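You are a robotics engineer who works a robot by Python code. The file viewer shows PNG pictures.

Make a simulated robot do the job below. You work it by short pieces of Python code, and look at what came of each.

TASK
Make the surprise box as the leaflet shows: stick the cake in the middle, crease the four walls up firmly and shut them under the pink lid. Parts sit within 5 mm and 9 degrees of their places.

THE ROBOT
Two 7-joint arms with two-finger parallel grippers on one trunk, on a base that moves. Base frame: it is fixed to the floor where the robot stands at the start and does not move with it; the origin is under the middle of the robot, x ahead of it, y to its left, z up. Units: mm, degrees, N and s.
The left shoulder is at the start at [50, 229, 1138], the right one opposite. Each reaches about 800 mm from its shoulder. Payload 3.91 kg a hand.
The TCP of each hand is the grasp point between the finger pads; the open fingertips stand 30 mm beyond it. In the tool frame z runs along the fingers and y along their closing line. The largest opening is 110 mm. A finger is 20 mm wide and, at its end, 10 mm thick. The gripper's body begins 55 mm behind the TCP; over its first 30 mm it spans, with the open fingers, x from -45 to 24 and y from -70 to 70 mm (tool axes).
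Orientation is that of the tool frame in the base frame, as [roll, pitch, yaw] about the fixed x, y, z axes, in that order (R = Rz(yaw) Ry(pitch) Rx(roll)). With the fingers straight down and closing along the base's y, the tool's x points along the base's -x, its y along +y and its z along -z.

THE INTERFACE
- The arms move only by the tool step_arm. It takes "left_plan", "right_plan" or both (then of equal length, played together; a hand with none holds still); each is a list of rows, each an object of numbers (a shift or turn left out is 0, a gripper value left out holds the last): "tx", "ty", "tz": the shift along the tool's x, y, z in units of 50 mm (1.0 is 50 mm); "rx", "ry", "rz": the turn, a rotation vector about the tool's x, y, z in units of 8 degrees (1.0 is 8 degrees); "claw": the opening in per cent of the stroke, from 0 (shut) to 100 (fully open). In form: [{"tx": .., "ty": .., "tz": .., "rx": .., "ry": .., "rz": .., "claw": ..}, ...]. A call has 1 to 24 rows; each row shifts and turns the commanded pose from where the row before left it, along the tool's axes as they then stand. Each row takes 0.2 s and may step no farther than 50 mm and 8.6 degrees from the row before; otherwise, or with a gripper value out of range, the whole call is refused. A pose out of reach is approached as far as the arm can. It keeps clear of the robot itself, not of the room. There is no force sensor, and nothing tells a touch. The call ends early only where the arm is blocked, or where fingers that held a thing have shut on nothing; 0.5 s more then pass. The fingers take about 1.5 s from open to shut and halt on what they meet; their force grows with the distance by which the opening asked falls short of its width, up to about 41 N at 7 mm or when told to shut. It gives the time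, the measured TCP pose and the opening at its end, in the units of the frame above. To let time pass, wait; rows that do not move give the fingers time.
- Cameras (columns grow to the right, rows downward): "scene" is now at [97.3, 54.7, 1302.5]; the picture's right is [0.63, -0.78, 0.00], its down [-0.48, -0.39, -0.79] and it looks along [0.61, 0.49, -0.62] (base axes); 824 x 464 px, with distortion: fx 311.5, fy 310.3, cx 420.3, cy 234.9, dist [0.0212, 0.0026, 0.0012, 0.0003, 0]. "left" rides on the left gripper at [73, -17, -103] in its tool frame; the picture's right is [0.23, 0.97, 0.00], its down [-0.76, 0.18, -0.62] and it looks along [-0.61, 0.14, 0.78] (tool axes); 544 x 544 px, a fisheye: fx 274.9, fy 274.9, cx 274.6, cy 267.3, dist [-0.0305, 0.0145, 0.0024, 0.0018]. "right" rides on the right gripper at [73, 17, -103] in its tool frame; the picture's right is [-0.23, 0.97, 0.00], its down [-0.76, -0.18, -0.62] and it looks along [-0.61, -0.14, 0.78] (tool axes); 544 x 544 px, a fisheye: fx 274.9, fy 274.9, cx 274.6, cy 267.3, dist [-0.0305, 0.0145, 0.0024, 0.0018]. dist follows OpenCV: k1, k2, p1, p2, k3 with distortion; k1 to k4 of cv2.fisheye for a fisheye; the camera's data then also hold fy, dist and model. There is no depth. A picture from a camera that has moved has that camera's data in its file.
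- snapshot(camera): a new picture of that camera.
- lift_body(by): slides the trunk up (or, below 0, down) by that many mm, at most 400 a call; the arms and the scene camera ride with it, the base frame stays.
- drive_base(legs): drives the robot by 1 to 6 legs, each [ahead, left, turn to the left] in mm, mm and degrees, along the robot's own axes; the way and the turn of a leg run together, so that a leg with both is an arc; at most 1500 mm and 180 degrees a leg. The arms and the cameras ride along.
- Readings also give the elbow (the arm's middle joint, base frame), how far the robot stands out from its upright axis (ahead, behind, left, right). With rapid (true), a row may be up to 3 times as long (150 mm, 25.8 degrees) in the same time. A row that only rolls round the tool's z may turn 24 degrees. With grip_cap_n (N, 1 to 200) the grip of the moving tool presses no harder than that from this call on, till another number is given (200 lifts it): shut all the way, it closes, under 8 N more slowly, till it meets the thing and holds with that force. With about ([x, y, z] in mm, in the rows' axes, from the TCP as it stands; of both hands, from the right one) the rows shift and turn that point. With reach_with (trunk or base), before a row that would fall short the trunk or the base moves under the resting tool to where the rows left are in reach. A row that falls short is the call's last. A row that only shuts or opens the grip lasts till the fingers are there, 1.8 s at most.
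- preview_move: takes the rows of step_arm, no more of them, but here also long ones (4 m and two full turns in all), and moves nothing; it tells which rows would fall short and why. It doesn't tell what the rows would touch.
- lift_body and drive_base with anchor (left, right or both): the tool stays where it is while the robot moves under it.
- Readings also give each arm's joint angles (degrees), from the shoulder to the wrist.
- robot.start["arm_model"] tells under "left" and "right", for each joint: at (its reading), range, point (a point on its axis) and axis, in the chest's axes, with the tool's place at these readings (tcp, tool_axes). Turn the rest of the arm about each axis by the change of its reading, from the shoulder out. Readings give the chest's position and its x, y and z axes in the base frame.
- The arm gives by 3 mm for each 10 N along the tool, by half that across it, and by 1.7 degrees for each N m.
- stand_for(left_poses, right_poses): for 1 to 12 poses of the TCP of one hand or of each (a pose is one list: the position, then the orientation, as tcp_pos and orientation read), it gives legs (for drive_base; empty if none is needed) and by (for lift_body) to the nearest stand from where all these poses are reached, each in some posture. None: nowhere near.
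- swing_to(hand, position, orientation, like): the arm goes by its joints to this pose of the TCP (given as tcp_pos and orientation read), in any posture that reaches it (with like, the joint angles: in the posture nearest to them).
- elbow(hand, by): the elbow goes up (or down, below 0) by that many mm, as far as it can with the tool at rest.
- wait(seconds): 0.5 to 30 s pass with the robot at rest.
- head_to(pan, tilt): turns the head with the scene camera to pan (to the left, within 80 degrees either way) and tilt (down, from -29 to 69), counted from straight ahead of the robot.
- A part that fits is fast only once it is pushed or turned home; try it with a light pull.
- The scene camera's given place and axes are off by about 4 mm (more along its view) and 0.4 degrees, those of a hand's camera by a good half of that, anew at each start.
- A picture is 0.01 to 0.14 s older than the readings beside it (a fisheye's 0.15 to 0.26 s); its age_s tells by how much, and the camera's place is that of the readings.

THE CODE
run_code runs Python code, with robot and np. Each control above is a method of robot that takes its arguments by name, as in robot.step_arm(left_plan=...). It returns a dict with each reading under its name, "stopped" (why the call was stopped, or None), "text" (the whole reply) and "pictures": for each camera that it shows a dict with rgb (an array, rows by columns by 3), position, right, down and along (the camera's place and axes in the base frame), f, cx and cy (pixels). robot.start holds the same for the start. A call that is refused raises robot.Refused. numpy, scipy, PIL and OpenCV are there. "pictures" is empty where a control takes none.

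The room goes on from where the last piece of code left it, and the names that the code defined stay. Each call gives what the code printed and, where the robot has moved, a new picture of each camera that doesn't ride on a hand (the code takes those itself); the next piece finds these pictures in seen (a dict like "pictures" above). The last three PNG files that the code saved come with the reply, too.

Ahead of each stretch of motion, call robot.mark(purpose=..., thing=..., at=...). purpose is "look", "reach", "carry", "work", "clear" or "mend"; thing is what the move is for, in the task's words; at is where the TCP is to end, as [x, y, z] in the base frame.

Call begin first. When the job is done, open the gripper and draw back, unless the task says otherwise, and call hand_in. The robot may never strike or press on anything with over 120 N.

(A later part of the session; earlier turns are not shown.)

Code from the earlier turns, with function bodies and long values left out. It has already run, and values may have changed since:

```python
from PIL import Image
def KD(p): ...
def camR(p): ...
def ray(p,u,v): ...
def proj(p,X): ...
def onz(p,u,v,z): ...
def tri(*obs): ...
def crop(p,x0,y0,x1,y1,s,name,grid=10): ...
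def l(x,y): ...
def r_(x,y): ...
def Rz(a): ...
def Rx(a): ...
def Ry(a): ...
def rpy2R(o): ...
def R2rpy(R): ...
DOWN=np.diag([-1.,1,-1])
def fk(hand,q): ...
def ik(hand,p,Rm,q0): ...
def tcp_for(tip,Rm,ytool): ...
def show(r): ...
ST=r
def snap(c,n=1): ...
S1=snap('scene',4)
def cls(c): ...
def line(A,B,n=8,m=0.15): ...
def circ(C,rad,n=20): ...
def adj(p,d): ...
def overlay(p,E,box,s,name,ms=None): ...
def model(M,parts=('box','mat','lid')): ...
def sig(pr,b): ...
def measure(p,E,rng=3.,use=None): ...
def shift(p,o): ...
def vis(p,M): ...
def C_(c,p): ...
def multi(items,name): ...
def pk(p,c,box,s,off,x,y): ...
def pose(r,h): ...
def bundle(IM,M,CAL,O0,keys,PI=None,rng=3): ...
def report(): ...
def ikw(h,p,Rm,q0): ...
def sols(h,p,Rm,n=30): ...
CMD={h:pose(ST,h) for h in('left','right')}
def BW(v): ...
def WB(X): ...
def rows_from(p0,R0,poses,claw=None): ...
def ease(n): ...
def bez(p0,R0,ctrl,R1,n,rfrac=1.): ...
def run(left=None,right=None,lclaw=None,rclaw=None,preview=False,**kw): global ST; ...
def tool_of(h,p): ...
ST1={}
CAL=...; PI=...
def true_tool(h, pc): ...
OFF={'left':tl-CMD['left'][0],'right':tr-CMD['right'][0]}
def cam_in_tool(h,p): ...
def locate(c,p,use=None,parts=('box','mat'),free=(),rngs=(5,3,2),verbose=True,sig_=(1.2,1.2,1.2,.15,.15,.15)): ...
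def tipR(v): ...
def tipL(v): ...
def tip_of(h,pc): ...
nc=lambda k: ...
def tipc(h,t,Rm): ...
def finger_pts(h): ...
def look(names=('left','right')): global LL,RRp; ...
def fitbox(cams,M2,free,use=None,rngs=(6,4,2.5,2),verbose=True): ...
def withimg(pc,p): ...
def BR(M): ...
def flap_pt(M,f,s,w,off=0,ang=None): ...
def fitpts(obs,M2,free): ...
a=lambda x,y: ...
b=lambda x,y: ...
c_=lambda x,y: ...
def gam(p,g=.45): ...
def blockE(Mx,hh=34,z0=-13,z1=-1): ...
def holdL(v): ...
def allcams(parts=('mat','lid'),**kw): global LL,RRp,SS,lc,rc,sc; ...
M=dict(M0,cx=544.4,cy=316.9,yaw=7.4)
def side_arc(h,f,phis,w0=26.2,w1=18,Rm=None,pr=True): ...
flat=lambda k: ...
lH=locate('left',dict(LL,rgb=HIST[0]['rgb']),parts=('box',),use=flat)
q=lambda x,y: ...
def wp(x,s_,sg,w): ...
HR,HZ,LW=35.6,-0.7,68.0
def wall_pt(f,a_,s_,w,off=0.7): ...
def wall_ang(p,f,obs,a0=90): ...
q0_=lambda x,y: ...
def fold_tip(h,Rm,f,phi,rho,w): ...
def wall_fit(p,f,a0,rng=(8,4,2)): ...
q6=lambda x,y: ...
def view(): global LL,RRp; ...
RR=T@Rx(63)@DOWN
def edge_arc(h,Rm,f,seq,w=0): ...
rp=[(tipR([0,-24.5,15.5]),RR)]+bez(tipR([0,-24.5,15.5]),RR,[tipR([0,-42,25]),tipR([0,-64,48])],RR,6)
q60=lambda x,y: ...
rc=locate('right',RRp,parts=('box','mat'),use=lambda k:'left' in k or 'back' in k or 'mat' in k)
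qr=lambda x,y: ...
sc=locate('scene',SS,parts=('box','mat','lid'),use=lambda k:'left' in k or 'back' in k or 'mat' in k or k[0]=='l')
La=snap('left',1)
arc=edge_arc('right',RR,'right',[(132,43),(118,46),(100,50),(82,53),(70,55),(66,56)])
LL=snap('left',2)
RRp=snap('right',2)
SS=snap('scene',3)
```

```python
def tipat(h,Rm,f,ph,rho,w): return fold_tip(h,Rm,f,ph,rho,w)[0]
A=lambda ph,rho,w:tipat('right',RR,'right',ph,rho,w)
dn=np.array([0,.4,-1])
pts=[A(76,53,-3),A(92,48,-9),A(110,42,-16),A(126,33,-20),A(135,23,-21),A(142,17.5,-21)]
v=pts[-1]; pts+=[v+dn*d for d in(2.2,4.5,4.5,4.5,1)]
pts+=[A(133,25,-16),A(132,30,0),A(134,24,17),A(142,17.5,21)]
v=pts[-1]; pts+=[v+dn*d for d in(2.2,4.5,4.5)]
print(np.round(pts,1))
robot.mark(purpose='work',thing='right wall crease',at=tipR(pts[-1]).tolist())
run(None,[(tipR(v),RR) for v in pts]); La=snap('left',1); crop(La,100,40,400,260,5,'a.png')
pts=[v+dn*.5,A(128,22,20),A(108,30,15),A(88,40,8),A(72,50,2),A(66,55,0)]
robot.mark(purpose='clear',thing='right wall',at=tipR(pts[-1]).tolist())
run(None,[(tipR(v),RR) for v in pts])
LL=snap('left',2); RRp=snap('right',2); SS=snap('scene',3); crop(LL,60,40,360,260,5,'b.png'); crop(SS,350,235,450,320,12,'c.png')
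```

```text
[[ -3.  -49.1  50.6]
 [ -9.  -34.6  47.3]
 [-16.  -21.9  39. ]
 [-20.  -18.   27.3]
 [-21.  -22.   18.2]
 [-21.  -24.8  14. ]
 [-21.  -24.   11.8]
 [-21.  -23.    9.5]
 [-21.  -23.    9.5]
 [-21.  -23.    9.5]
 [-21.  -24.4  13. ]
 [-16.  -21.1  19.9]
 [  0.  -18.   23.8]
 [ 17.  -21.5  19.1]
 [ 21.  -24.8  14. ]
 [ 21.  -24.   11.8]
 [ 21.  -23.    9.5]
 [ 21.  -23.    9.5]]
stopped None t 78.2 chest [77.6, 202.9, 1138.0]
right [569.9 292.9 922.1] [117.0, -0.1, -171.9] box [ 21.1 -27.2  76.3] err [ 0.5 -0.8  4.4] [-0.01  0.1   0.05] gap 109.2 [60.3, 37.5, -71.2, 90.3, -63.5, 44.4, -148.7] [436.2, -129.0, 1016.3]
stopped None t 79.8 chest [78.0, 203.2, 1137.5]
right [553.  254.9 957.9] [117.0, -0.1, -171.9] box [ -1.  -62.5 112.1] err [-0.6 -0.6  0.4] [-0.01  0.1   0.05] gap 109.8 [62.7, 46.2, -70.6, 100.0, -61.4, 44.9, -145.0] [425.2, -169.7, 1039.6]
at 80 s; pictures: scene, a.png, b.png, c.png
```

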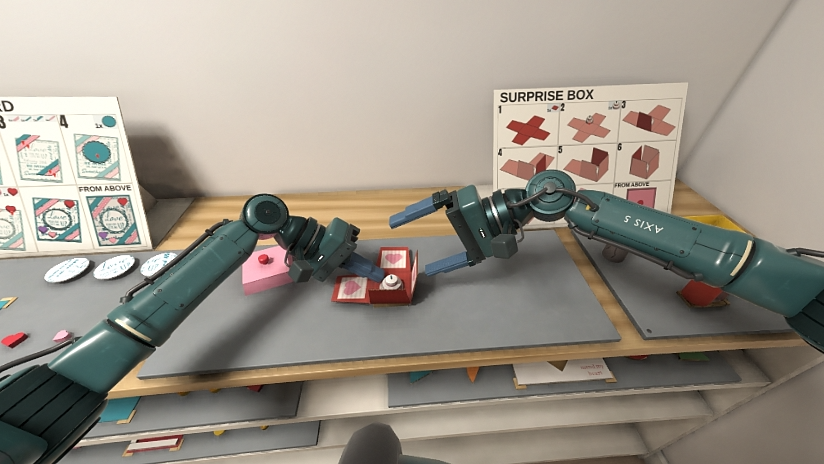

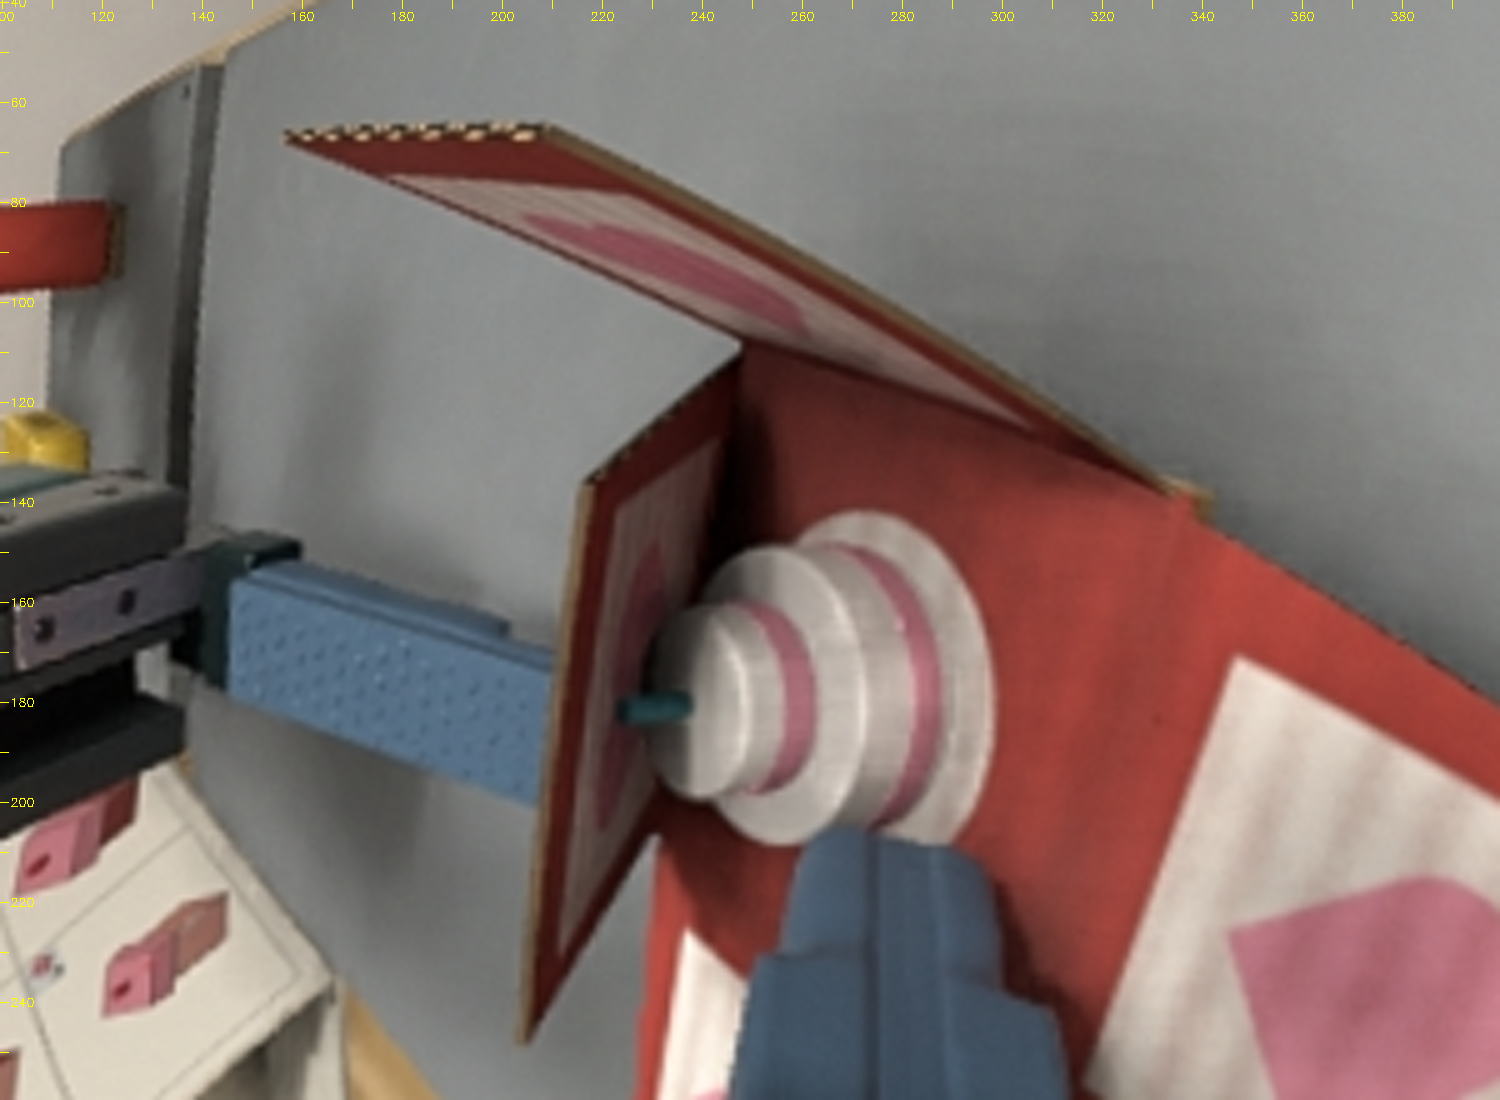

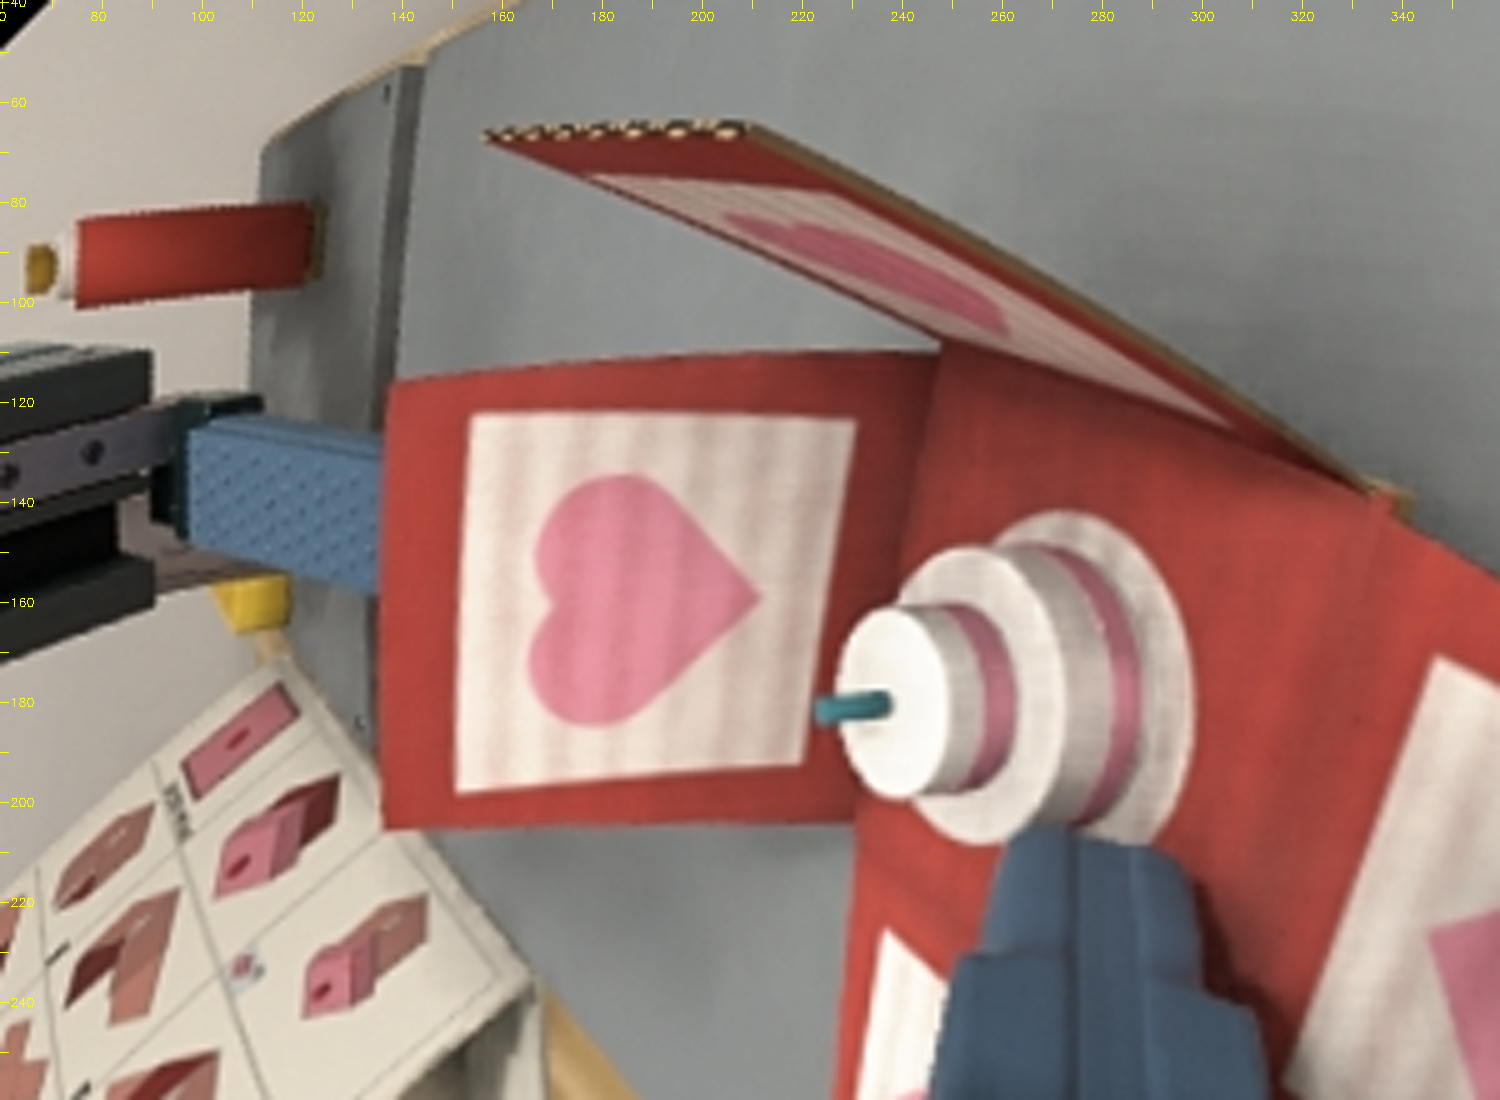

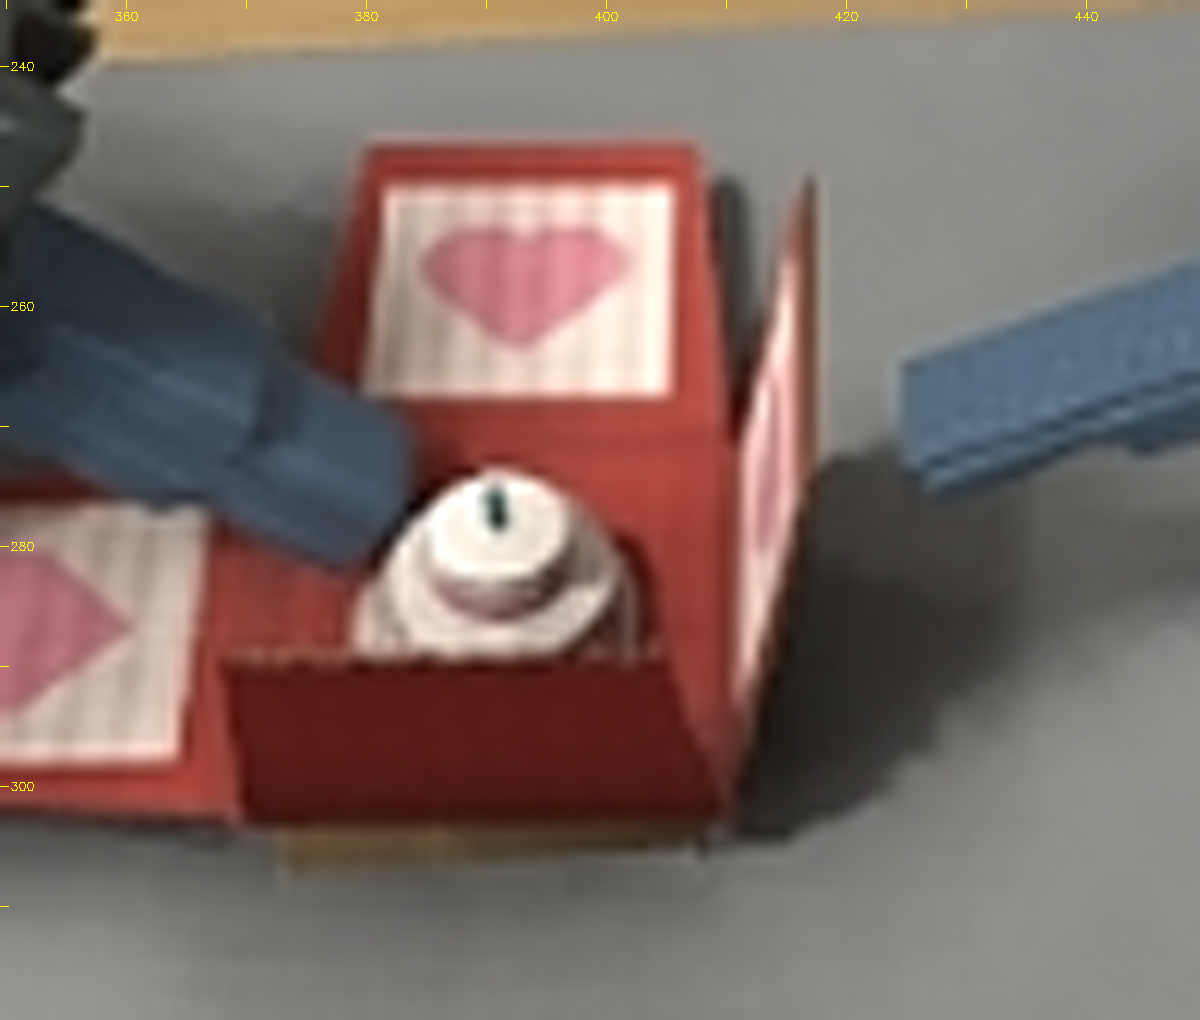

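```python
bl=lambda k:'left' in k or 'back' in k or 'mat' in k or k[0]=='l'
M2=fitbox([withimg(lH,LL)],M,('cx','cy','yaw'),bl,(3,2)); M.update(cx=M2['cx'],cy=M2['cy'],yaw=M2['yaw'],a_front=71.4,a_right=80)
T=Rz(M['yaw']); RV=T@DOWN; RL0=CMD['left'][1]; RL=T@Rx(-63)@DOWN
OFF['right']=np.array([0.2,0.6,0.3]); OFF['left']=np.array([1.2,0.0,-0.2])
def by_point(h,pt,ctrl,R1,n,rfrac=1.):
    p,Rm=CMD[h]; x0=p+OFF[h]+Rm@np.array(pt,float)
    return [(x-Rr@np.array(pt,float)-OFF[h],Rr) for x,Rr in bez(x0,Rm,[BW(c) for c in ctrl],R1,n,rfrac)]
n=17
rp=by_point('right',[0,55,30],[[-20,-28,110],[-22,-28.5,70],[-22,-28.5,10]],RV,n,.68)
lp=by_point('left',[0,18,30],[[21,34,35],[85,50,40],[90,42,-1.5]],RL,n,.9)
cl=[0,0,0,8,16,24]+[33]*(n-6)
for (p,Rm),(p2,R2),c in zip(rp,lp,cl): print(WB(p+Rm@np.array([0,55,30])).round(),WB(p+Rm@np.array([0,-55,30])).round(),'L low edge',WB(p2+R2@np.array([0,c*.55+10,30])).round(1),'body',WB(p2+R2@np.array([0,60,-55])).round())
run(lp,rp,cl,None,preview=True)
```

```text
[52] [np.float64(0.25)] {'cx': 545.1, 'cy': 316.8, 'yaw': 8.2}
[ -1. -11. 146.] [ -1. -63.  49.] L low edge [18.5 25.7 -2.8] body [ 20. 123.  13.]
[ -3. -12. 142.] [ -3. -68.  48.] L low edge [18.8 26.   0.2] body [ 20. 123.  16.]
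[ -5. -15. 137.] [ -5. -78.  47.] L low edge [19.6 26.6  5. ] body [ 21. 124.  19.]
[ -8. -18. 129.] [ -9. -89.  46.] L low edge [21.8 30.3  7.9] body [ 23. 125.  24.]
[-12. -21. 119.] [ -12. -102.   45.] L low edge [25.9 34.5 11.6] body [ 27. 127.  29.]
[-15. -23. 108.] [ -15. -114.   46.] L low edge [31.9 38.8 14.2] body [ 33. 129.  34.]
[-17. -25.  97.] [ -17. -123.   47.] L low edge [39.1 43.4 14.6] body [ 40. 132.  36.]
[-19. -27.  86.] [ -19. -130.   49.] L low edge [47.  45.2 17.4] body [ 48. 134.  37.]
[-20. -28.  74.] [ -20. -135.   51.] L low edge [55.5 46.8 18.4] body [ 56. 136.  37.]
[-21. -28.  63.] [ -21. -138.   54.] L low edge [64.1 48.1 17.5] body [ 64. 137.  34.]
[-22. -29.  51.] [ -22. -139.   51.] L low edge [72.2 49.  14.6] body [ 72. 139.  29.]
[-22. -29.  40.] [ -22. -139.   40.] L low edge [79.3 49.2  9.5] body [ 79. 139.  22.]
[-22. -29.  29.] [ -22. -139.   29.] L low edge [84.4 48.8  3.1] body [ 84. 139.  14.]
[-22. -29.  20.] [ -22. -139.   20.] L low edge [87.  48.1 -2.6] body [ 87. 138.   8.]
[-22. -29.  14.] [ -22. -139.   14.] L low edge [88.2 47.4 -6.9] body [ 88. 138.   3.]
[-22. -29.  11.] [ -22. -139.   11.] L low edge [88.7 46.9 -9.5] body [ 89. 137.   1.]
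[-22. -29.  10.] [ -22. -139.   10.] L low edge [ 88.8  46.8 -10.3] body [ 89. 137.  -0.]
left_plan 0.1790575406811916 0.14647356467145436
right_plan 0.23164703997706157 0.9375039614372169
every row is in reach
at 80 s; pictures: scene
```

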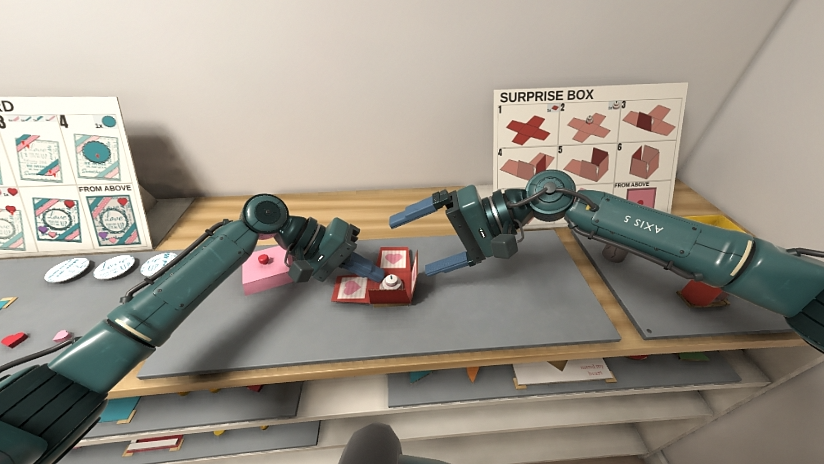

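```python
robot.mark(purpose='reach',thing='back wall',at=lp[-1][0].tolist())
run(lp,rp,cl,None)
allcams(('mat','lid'))
M2=fitbox([sc],M,('cx','cy','yaw'),bl,(3,2)); M.update(cx=M2['cx'],cy=M2['cy'],yaw=M2['yaw'])
lc=locate('left',LL,parts=('box','mat'),use=bl,sig_=(2,2,2,.25,.25,.25)); rc=locate('right',RRp,parts=('box','mat'),use=bl,sig_=(2,2,2,.25,.25,.25))
def pt_of(h,pc,pt):
    t,Rm=true_tool(h,pc); t2,R2=pose(ST,h); print(h,'cam',WB(t+Rm@np.array(pt,float)).round(1),'reading',WB(t2+R2@np.array(pt,float)).round(1),'cmd+off',WB(CMD[h][0]+OFF[h]+CMD[h][1]@np.array(pt,float)).round(1))
pt_of('left',lc,[0,ST['left_finger_gap']/2,30]); pt_of('right',rc,[0,55,30])
```

```text
stopped None t 83.6 chest [78.7, 203.8, 1138.8]
left [623.8 388.8 874.1] [-117.2, -0.1, -171.8] box [88.2 60.  28.3] err [-0.5 -0.8 -0.1] [ 0.18  0.13 -0.05] gap 36.2 [52.0, 17.0, -38.8, 52.4, 101.2, -79.8, 8.1] [298.1, 566.7, 964.7]
right [536.5 231.6 884.7] [179.9, -0.1, -171.7] box [-20.8 -83.   38.9] err [ 1.3  1.2 -0.8] [0.08 0.11 0.05] gap 109.8 [87.4, 25.8, -97.9, 96.2, -93.1, 81.2, -104.9] [484.2, -62.5, 1123.8]
left n 8 med 0.19 d [-0.55  0.44  0.   -0.01 -0.01  0.03] {}
right n 16 med 0.06 d [ 0.25  1.74  0.91 -0.07 -0.04 -0.04] {}
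scene n 56 med 0.05 d [ 0.08 -0.39  0.17  0.03  0.01 -0.01] {}
[67] [np.float64(0.11)] {'cx': 546.5, 'cy': 316.6, 'yaw': 8.9}
left n 85 med 0.14 d [-2.46 -1.71  0.9  -0.75  0.67 -0.07] {}
right n 55 med 0.14 d [ 3.49  0.25  0.74 -0.2  -0.23 -0.32] {}
left cam [88.7 41.6 -0.7] reading [87.2 40.9 -1.5] cmd+off [89.1 41.4 -1.6]
right cam [-22.  -25.4   9.4] reading [-22.5 -27.4   9. ] cmd+off [-23.6 -27.9  10. ]
at 84 s; pictures: scene, a.png
```

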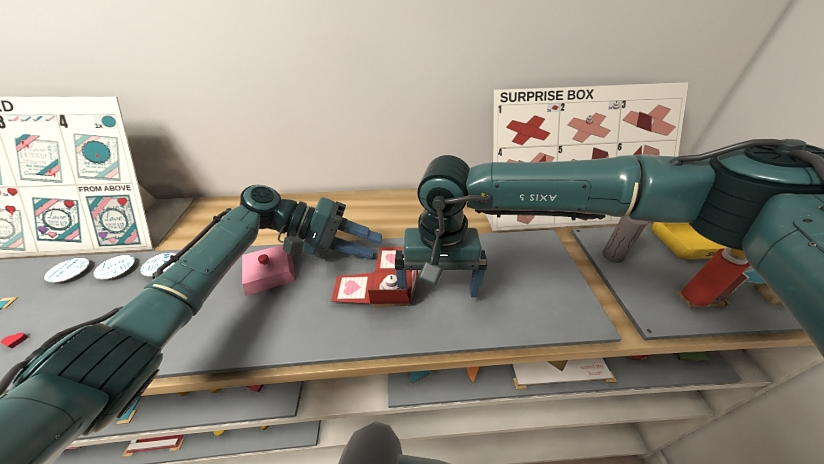

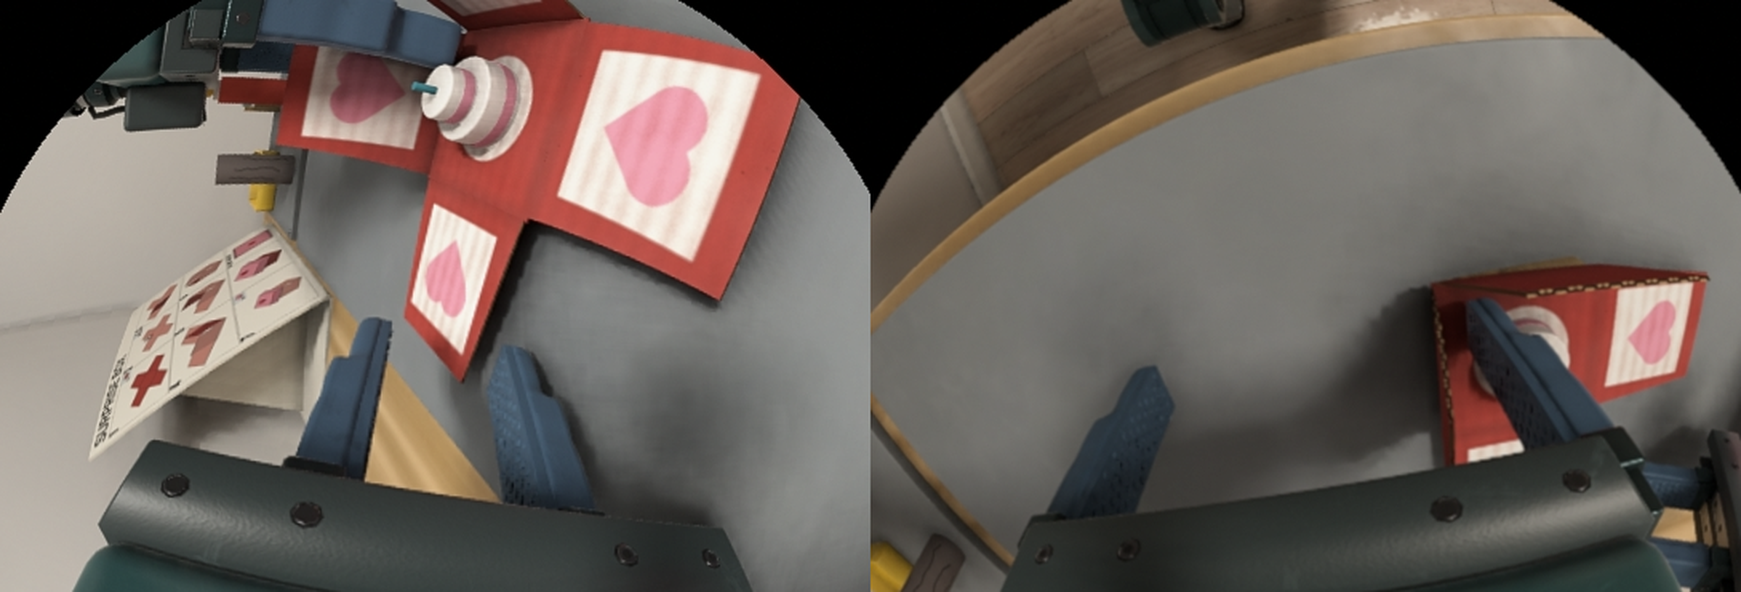

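```python
T=Rz(M['yaw']); RL=T@Rx(-63)@DOWN
p_,RV=CMD['right']; hp=p_+T@np.array([0,-2,-9.3])
robot.mark(purpose='work',thing='box base (hold down)',at=(hp+[0,0,-5]).tolist())
OFF['left']=np.array([0.5,-0.1,0.1])
def tipL(v): return BW(v)-RL@np.array([0,18.1,30])-OFF['left']
AB=lambda ph,rho,w:tipat('left',RL,'back',ph,rho,w)
rp=[(hp+[0,0,z],RV) for z in(6,2,-1,-3.5,-5)]
run(None,rp)
pts=[[90,37,-4.3],[90,30,-4.3],[90,25.5,-4.2]]+[AB(*a_) for a_ in[(7,55,25.5),(18,54,25.5),(32,52.5,25.5),(46,52,25),(60,52,22.5),(74,54,19.5),(88,55,17),(102,54,16),(115,51,16),(126,47,16),(134,44,16),(137,43,16)]]
print(np.round(pts,1))
robot.mark(purpose='work',thing='back wall',at=tipL(pts[-1]).tolist())
run([(tipL(v),RL) for v in pts])
def both():
    global LL,RRp,SS
    LL=snap('left',2); RRp=snap('right',2); SS=snap('scene',3)
    Image.fromarray(np.hstack([LL['rgb'][:370],RRp['rgb'][:370]])).resize((1741,592),Image.LANCZOS).save('a.png'); crop(SS,320,225,450,320,11,'c.png')
both()
```

```text
stopped None t 85.0 chest [77.7, 201.3, 1137.4]
right [535.4 227.8 875.6] [179.3, -0.1, -171.6] box [-24.7 -86.1  29.8] err [-0.1 -0.6  4.4] [0.68 0.2  0.15] gap 109.8 [86.2, 26.4, -98.4, 96.3, -94.2, 79.8, -105.4] [479.3, -64.1, 1118.8]
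[[90.  37.  -4.3]
 [90.  30.  -4.3]
 [90.  25.5 -4.2]
 [90.7 25.5  1.5]
 [88.9 25.5 10. ]
 [84.5 25.5 20.2]
 [78.8 25.  29.9]
 [71.4 22.5 38.7]
 [61.8 19.5 48. ]
 [48.4 17.  53.9]
 [36.4 16.  54.7]
 [26.3 16.  51.2]
 [19.3 16.  45.6]
 [15.2 16.  40.7]
 [13.7 16.  38.9]]
stopped None t 88.2 chest [77.8, 201.3, 1137.2]
left [555.8 351.8 914.8] [-116.7, 0.1, -171.1] box [14.6 33.3 69. ] err [ 1.6 -1.2  0.4] [-0.28 -0.15  0.01] gap 36.0 [42.7, 26.4, -39.3, 83.8, 100.2, -72.5, 26.6] [246.2, 607.2, 937.0]
at 88 s; pictures: scene, a.png, c.png
```

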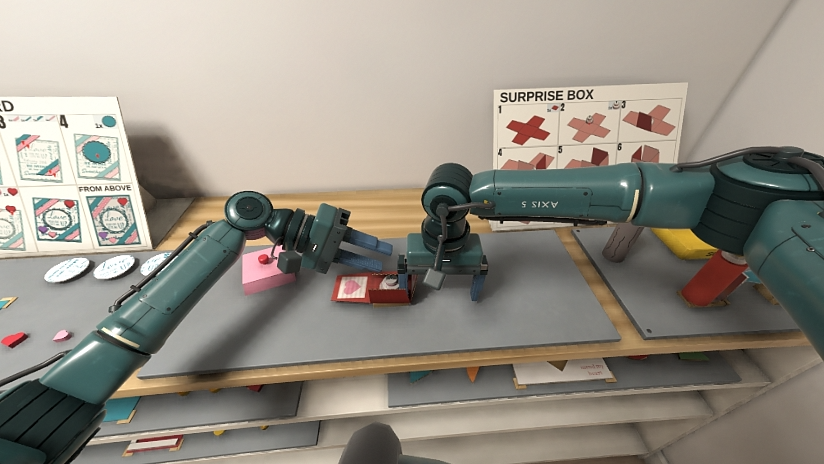

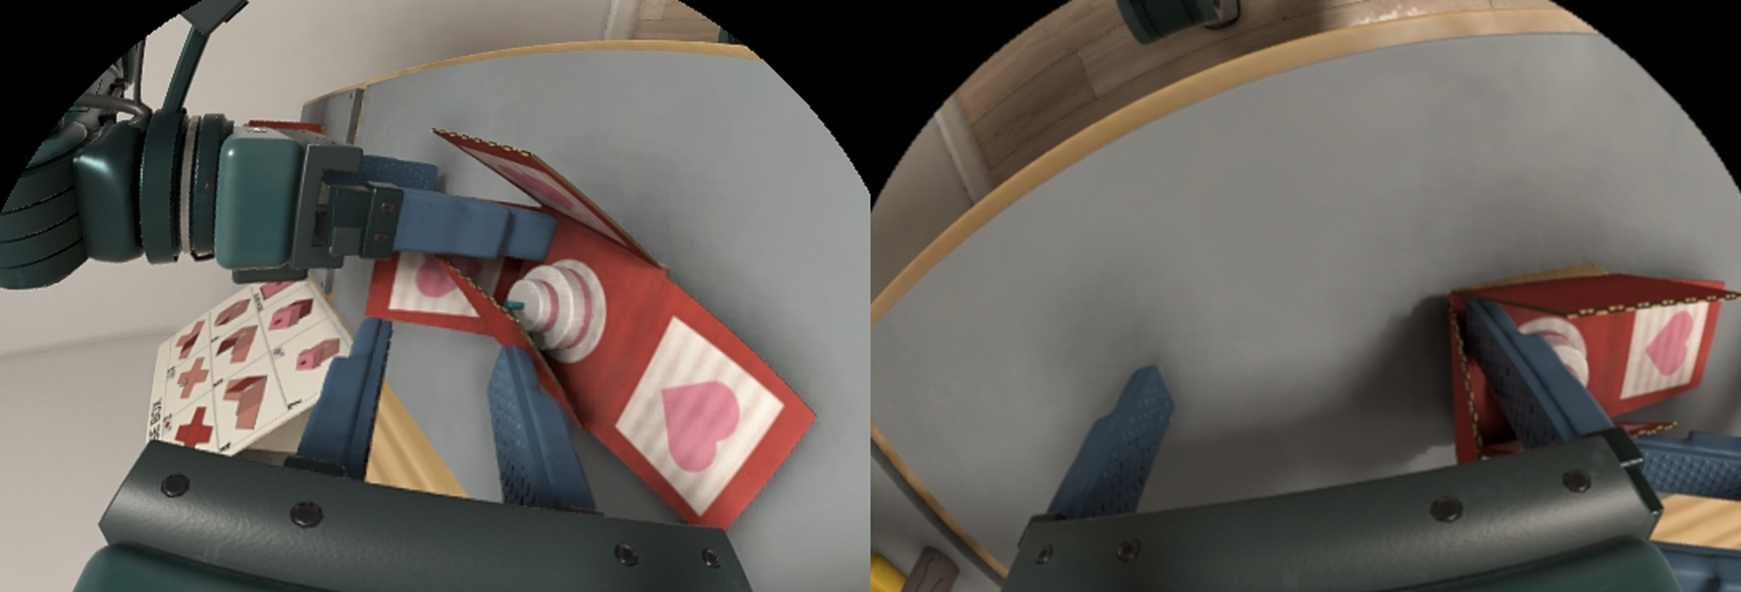

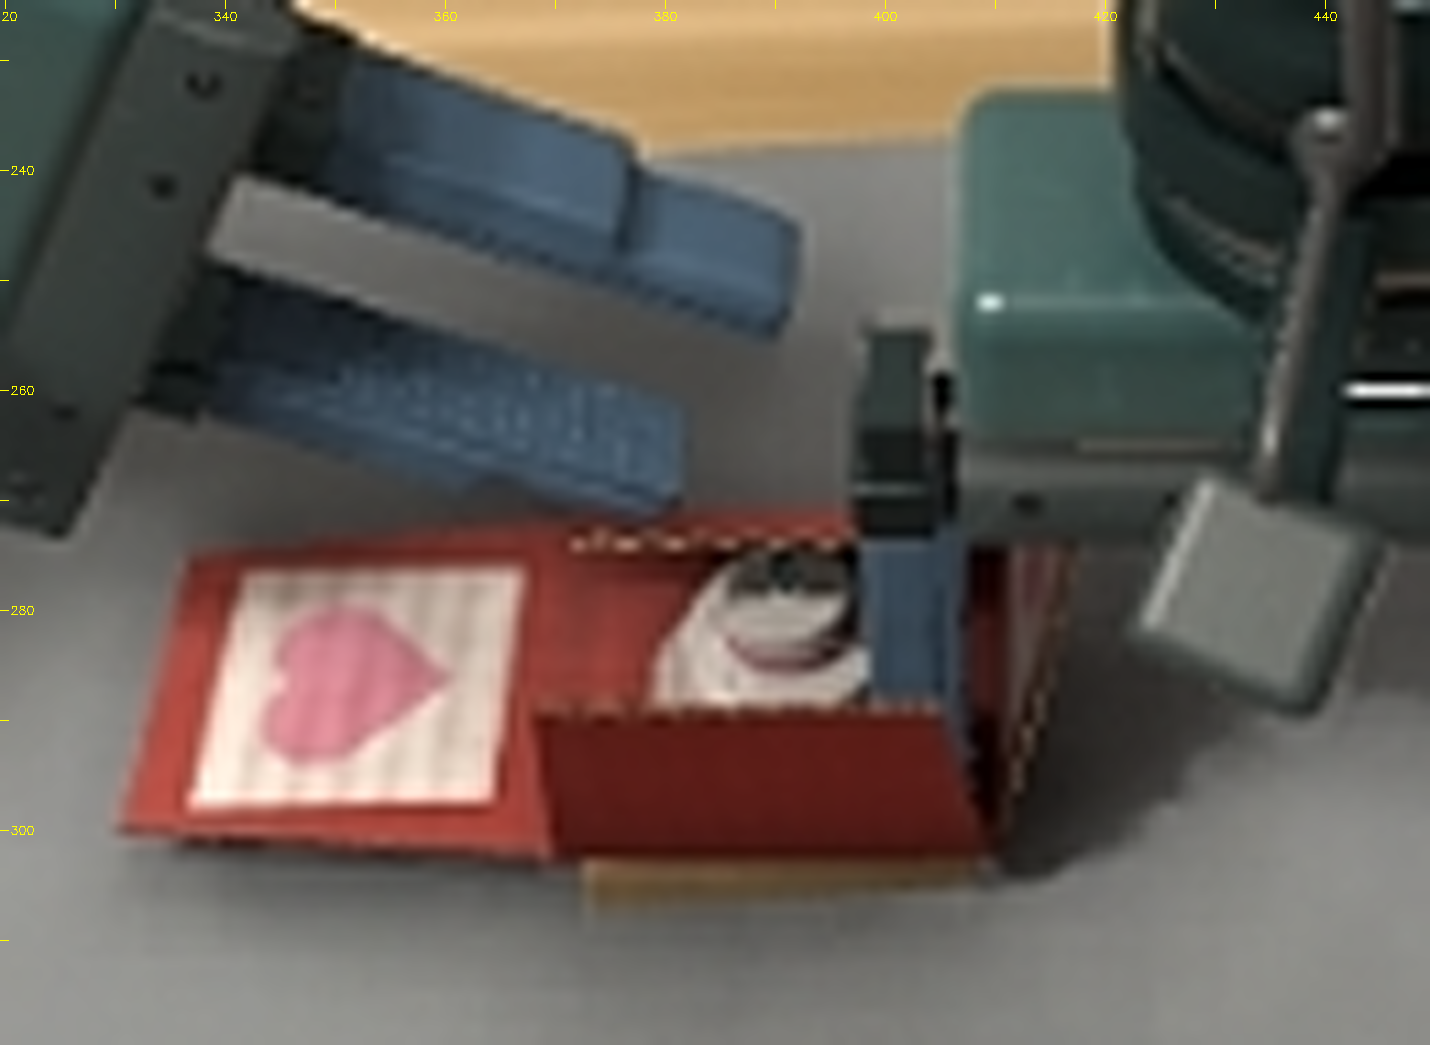

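```python
robot.wait(seconds=6)
t,Rm=pose(ST1,'right'); s1=adj(S1,CAL['scene']+PI[3])
for nm,u,v,xt in[('base BR',378.5,111,24),('base BL',199,115,24),('base TR',376,79,24),('teal R',376,50,24),('teal L',180,68,24),('teal top R',372,18,24)]:
    o,d=ray(s1,u,v); o=Rm.T@(o-t); d=Rm.T@d; print(nm,(o+d*(xt-o[0])/d[0]).round(1))
Q=Rz(M['lyaw']); print([WB(np.array([M['lx'],M['ly'],M['mz']+M['lh']])+Q@np.array([a_,b_,0])*M['lt']).round() for a_,b_ in[(-1,-1),(1,-1),(1,1),(-1,1)]])
sc=locate('scene',SS,parts=('mat','lid')); lo=lambda k:'left' in k or 'mat' in k or k[0]=='l'
M2=fitbox([sc],M,('cx','cy','yaw'),lo,(3,2))
lc=locate('left',LL,parts=('box','mat'),use=lo,sig_=(2,2,2,.25,.25,.25)); pt_of('left',lc,[0,18,30])
crop(LL,240,130,400,290,8,'b.png')
```

```text
base BR [ 24.  -55.1 -56.4]
base BL [ 24.   54.6 -56.5]
base TR [ 24.  -55.3 -75.4]
teal R [ 24.  -56.8 -90.7]
teal L [ 24.   52.6 -82.5]
teal top R [  24.   -56.1 -105.6]
[array([ 31., 190.,  13.]), array([104., 219.,  13.]), array([ 75., 292.,  13.]), array([  2., 263.,  13.])]
scene n 60 med 0.04 d [ 0.03 -0.65  0.    0.01  0.01 -0.  ] {}
[40] [np.float64(0.11)] {'cx': 547.0, 'cy': 317.1, 'yaw': 8.7}
left n 51 med 0.16 d [-1.38 -1.69  2.58 -0.8   0.08  0.31] {}
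left cam [17.1 13.9 40.8] reading [14.7 14.6 39.4] cmd+off [13.7 16.  39. ]
at 94 s; pictures: scene, b.png
```

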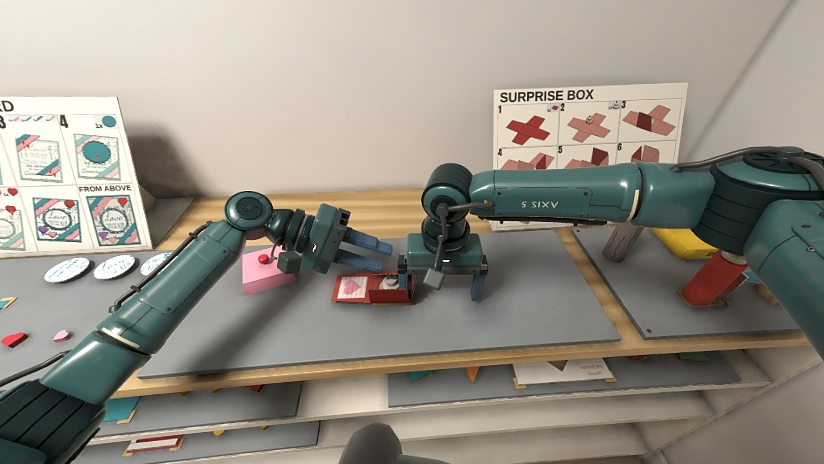

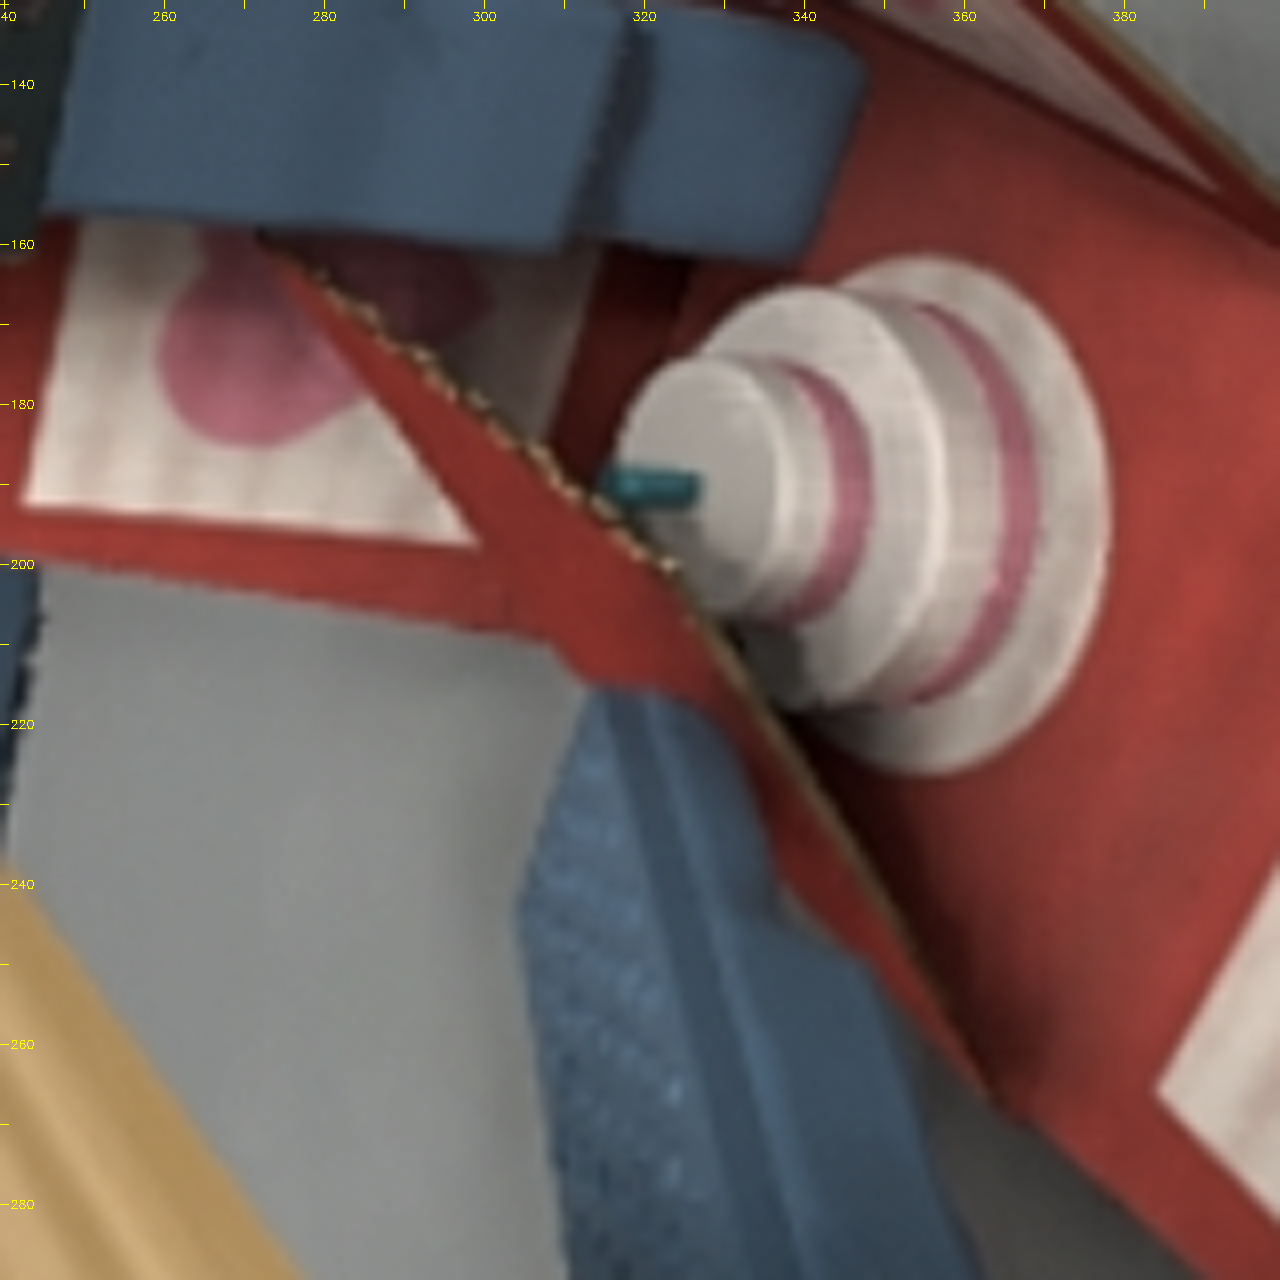

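```python
M.update(cx=M2['cx'],cy=M2['cy'],yaw=M2['yaw']); T=Rz(M['yaw'])
pts=[AB(*a_) for a_ in[(131,45,16),(117,50,17),(101,53,18),(86,54,19),(74,54,20),(66,54,23)]]
lp=[(tipL(v),RL) for v in pts]
save=CMD['left']; CMD['left']=lp[-1]
RL=T@Rx(-48)@DOWN
lp+=by_point('left',[0,18.1,30],[[76,80,48],[4,122,45],[4,112,-3]],RL,9,.7); CMD['left']=save
for p2,R2 in lp: print(WB(p2+R2@np.array([0,28,30])).round(1),'body',WB(p2+R2@np.array([-45,57,-55])).round())
pv=robot.preview_move(left_plan=rows_from(*CMD['left'],lp))['text']; print(pv)
if 'every row' in pv:
    robot.mark(purpose='reach',thing='left wall',at=lp[-1][0].tolist())
    run(lp); both()
    lc=locate('left',LL,parts=('box','mat'),use=lo,sig_=(2,2,2,.25,.25,.25)); pt_of('left',lc,[0,18,30])
```

```text
[16.2 20.7 33.6] body [ 61. 110.  46.]
[24.6 21.7 41.1] body [ 69. 111.  54.]
[37.  22.7 44.7] body [ 82. 112.  57.]
[49.9 23.7 43.5] body [ 95. 113.  56.]
[61.3 24.7 39.1] body [106. 114.  52.]
[67.4 27.7 35.1] body [112. 117.  48.]
[68.  33.6 35.6] body [113. 122.  50.]
[67.1 48.1 36.4] body [112. 136.  54.]
[60.4 69.  36.7] body [105. 156.  59.]
[48.8 87.4 35. ] body [ 94. 173.  62.]
[ 34.3 103.   30.6] body [ 79. 187.  62.]
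[ 18.8 114.8  21.6] body [ 64. 197.  57.]
[  6.7 120.2   5.8] body [ 52. 203.  41.]
[  3.7 119.5  -6.3] body [ 49. 202.  29.]
[  3.5 118.8 -10.5] body [ 49. 201.  25.]
every row is in reach
stopped None t 97.4 chest [77.8, 201.4, 1137.3]
left [531.9 438.4 875.1] [-131.8, 0.0, -171.1] box [  3.5 122.2  29.3] err [-0.  -0.1 -1.2] [-0.2  -0.03  0.17] gap 36.2 [43.2, 37.0, -41.6, 85.4, 96.0, -78.4, 24.9] [219.1, 649.6, 962.2]
left n 50 med 0.21 d [-1.99 -2.9   3.96 -0.73 -0.55  0.51] {}
left cam [  6.5 109.2  -3.5] reading [  3.5 111.9  -4.2] cmd+off [  4.  111.9  -2.9]
at 97 s; pictures: scene, a.png, c.png
```

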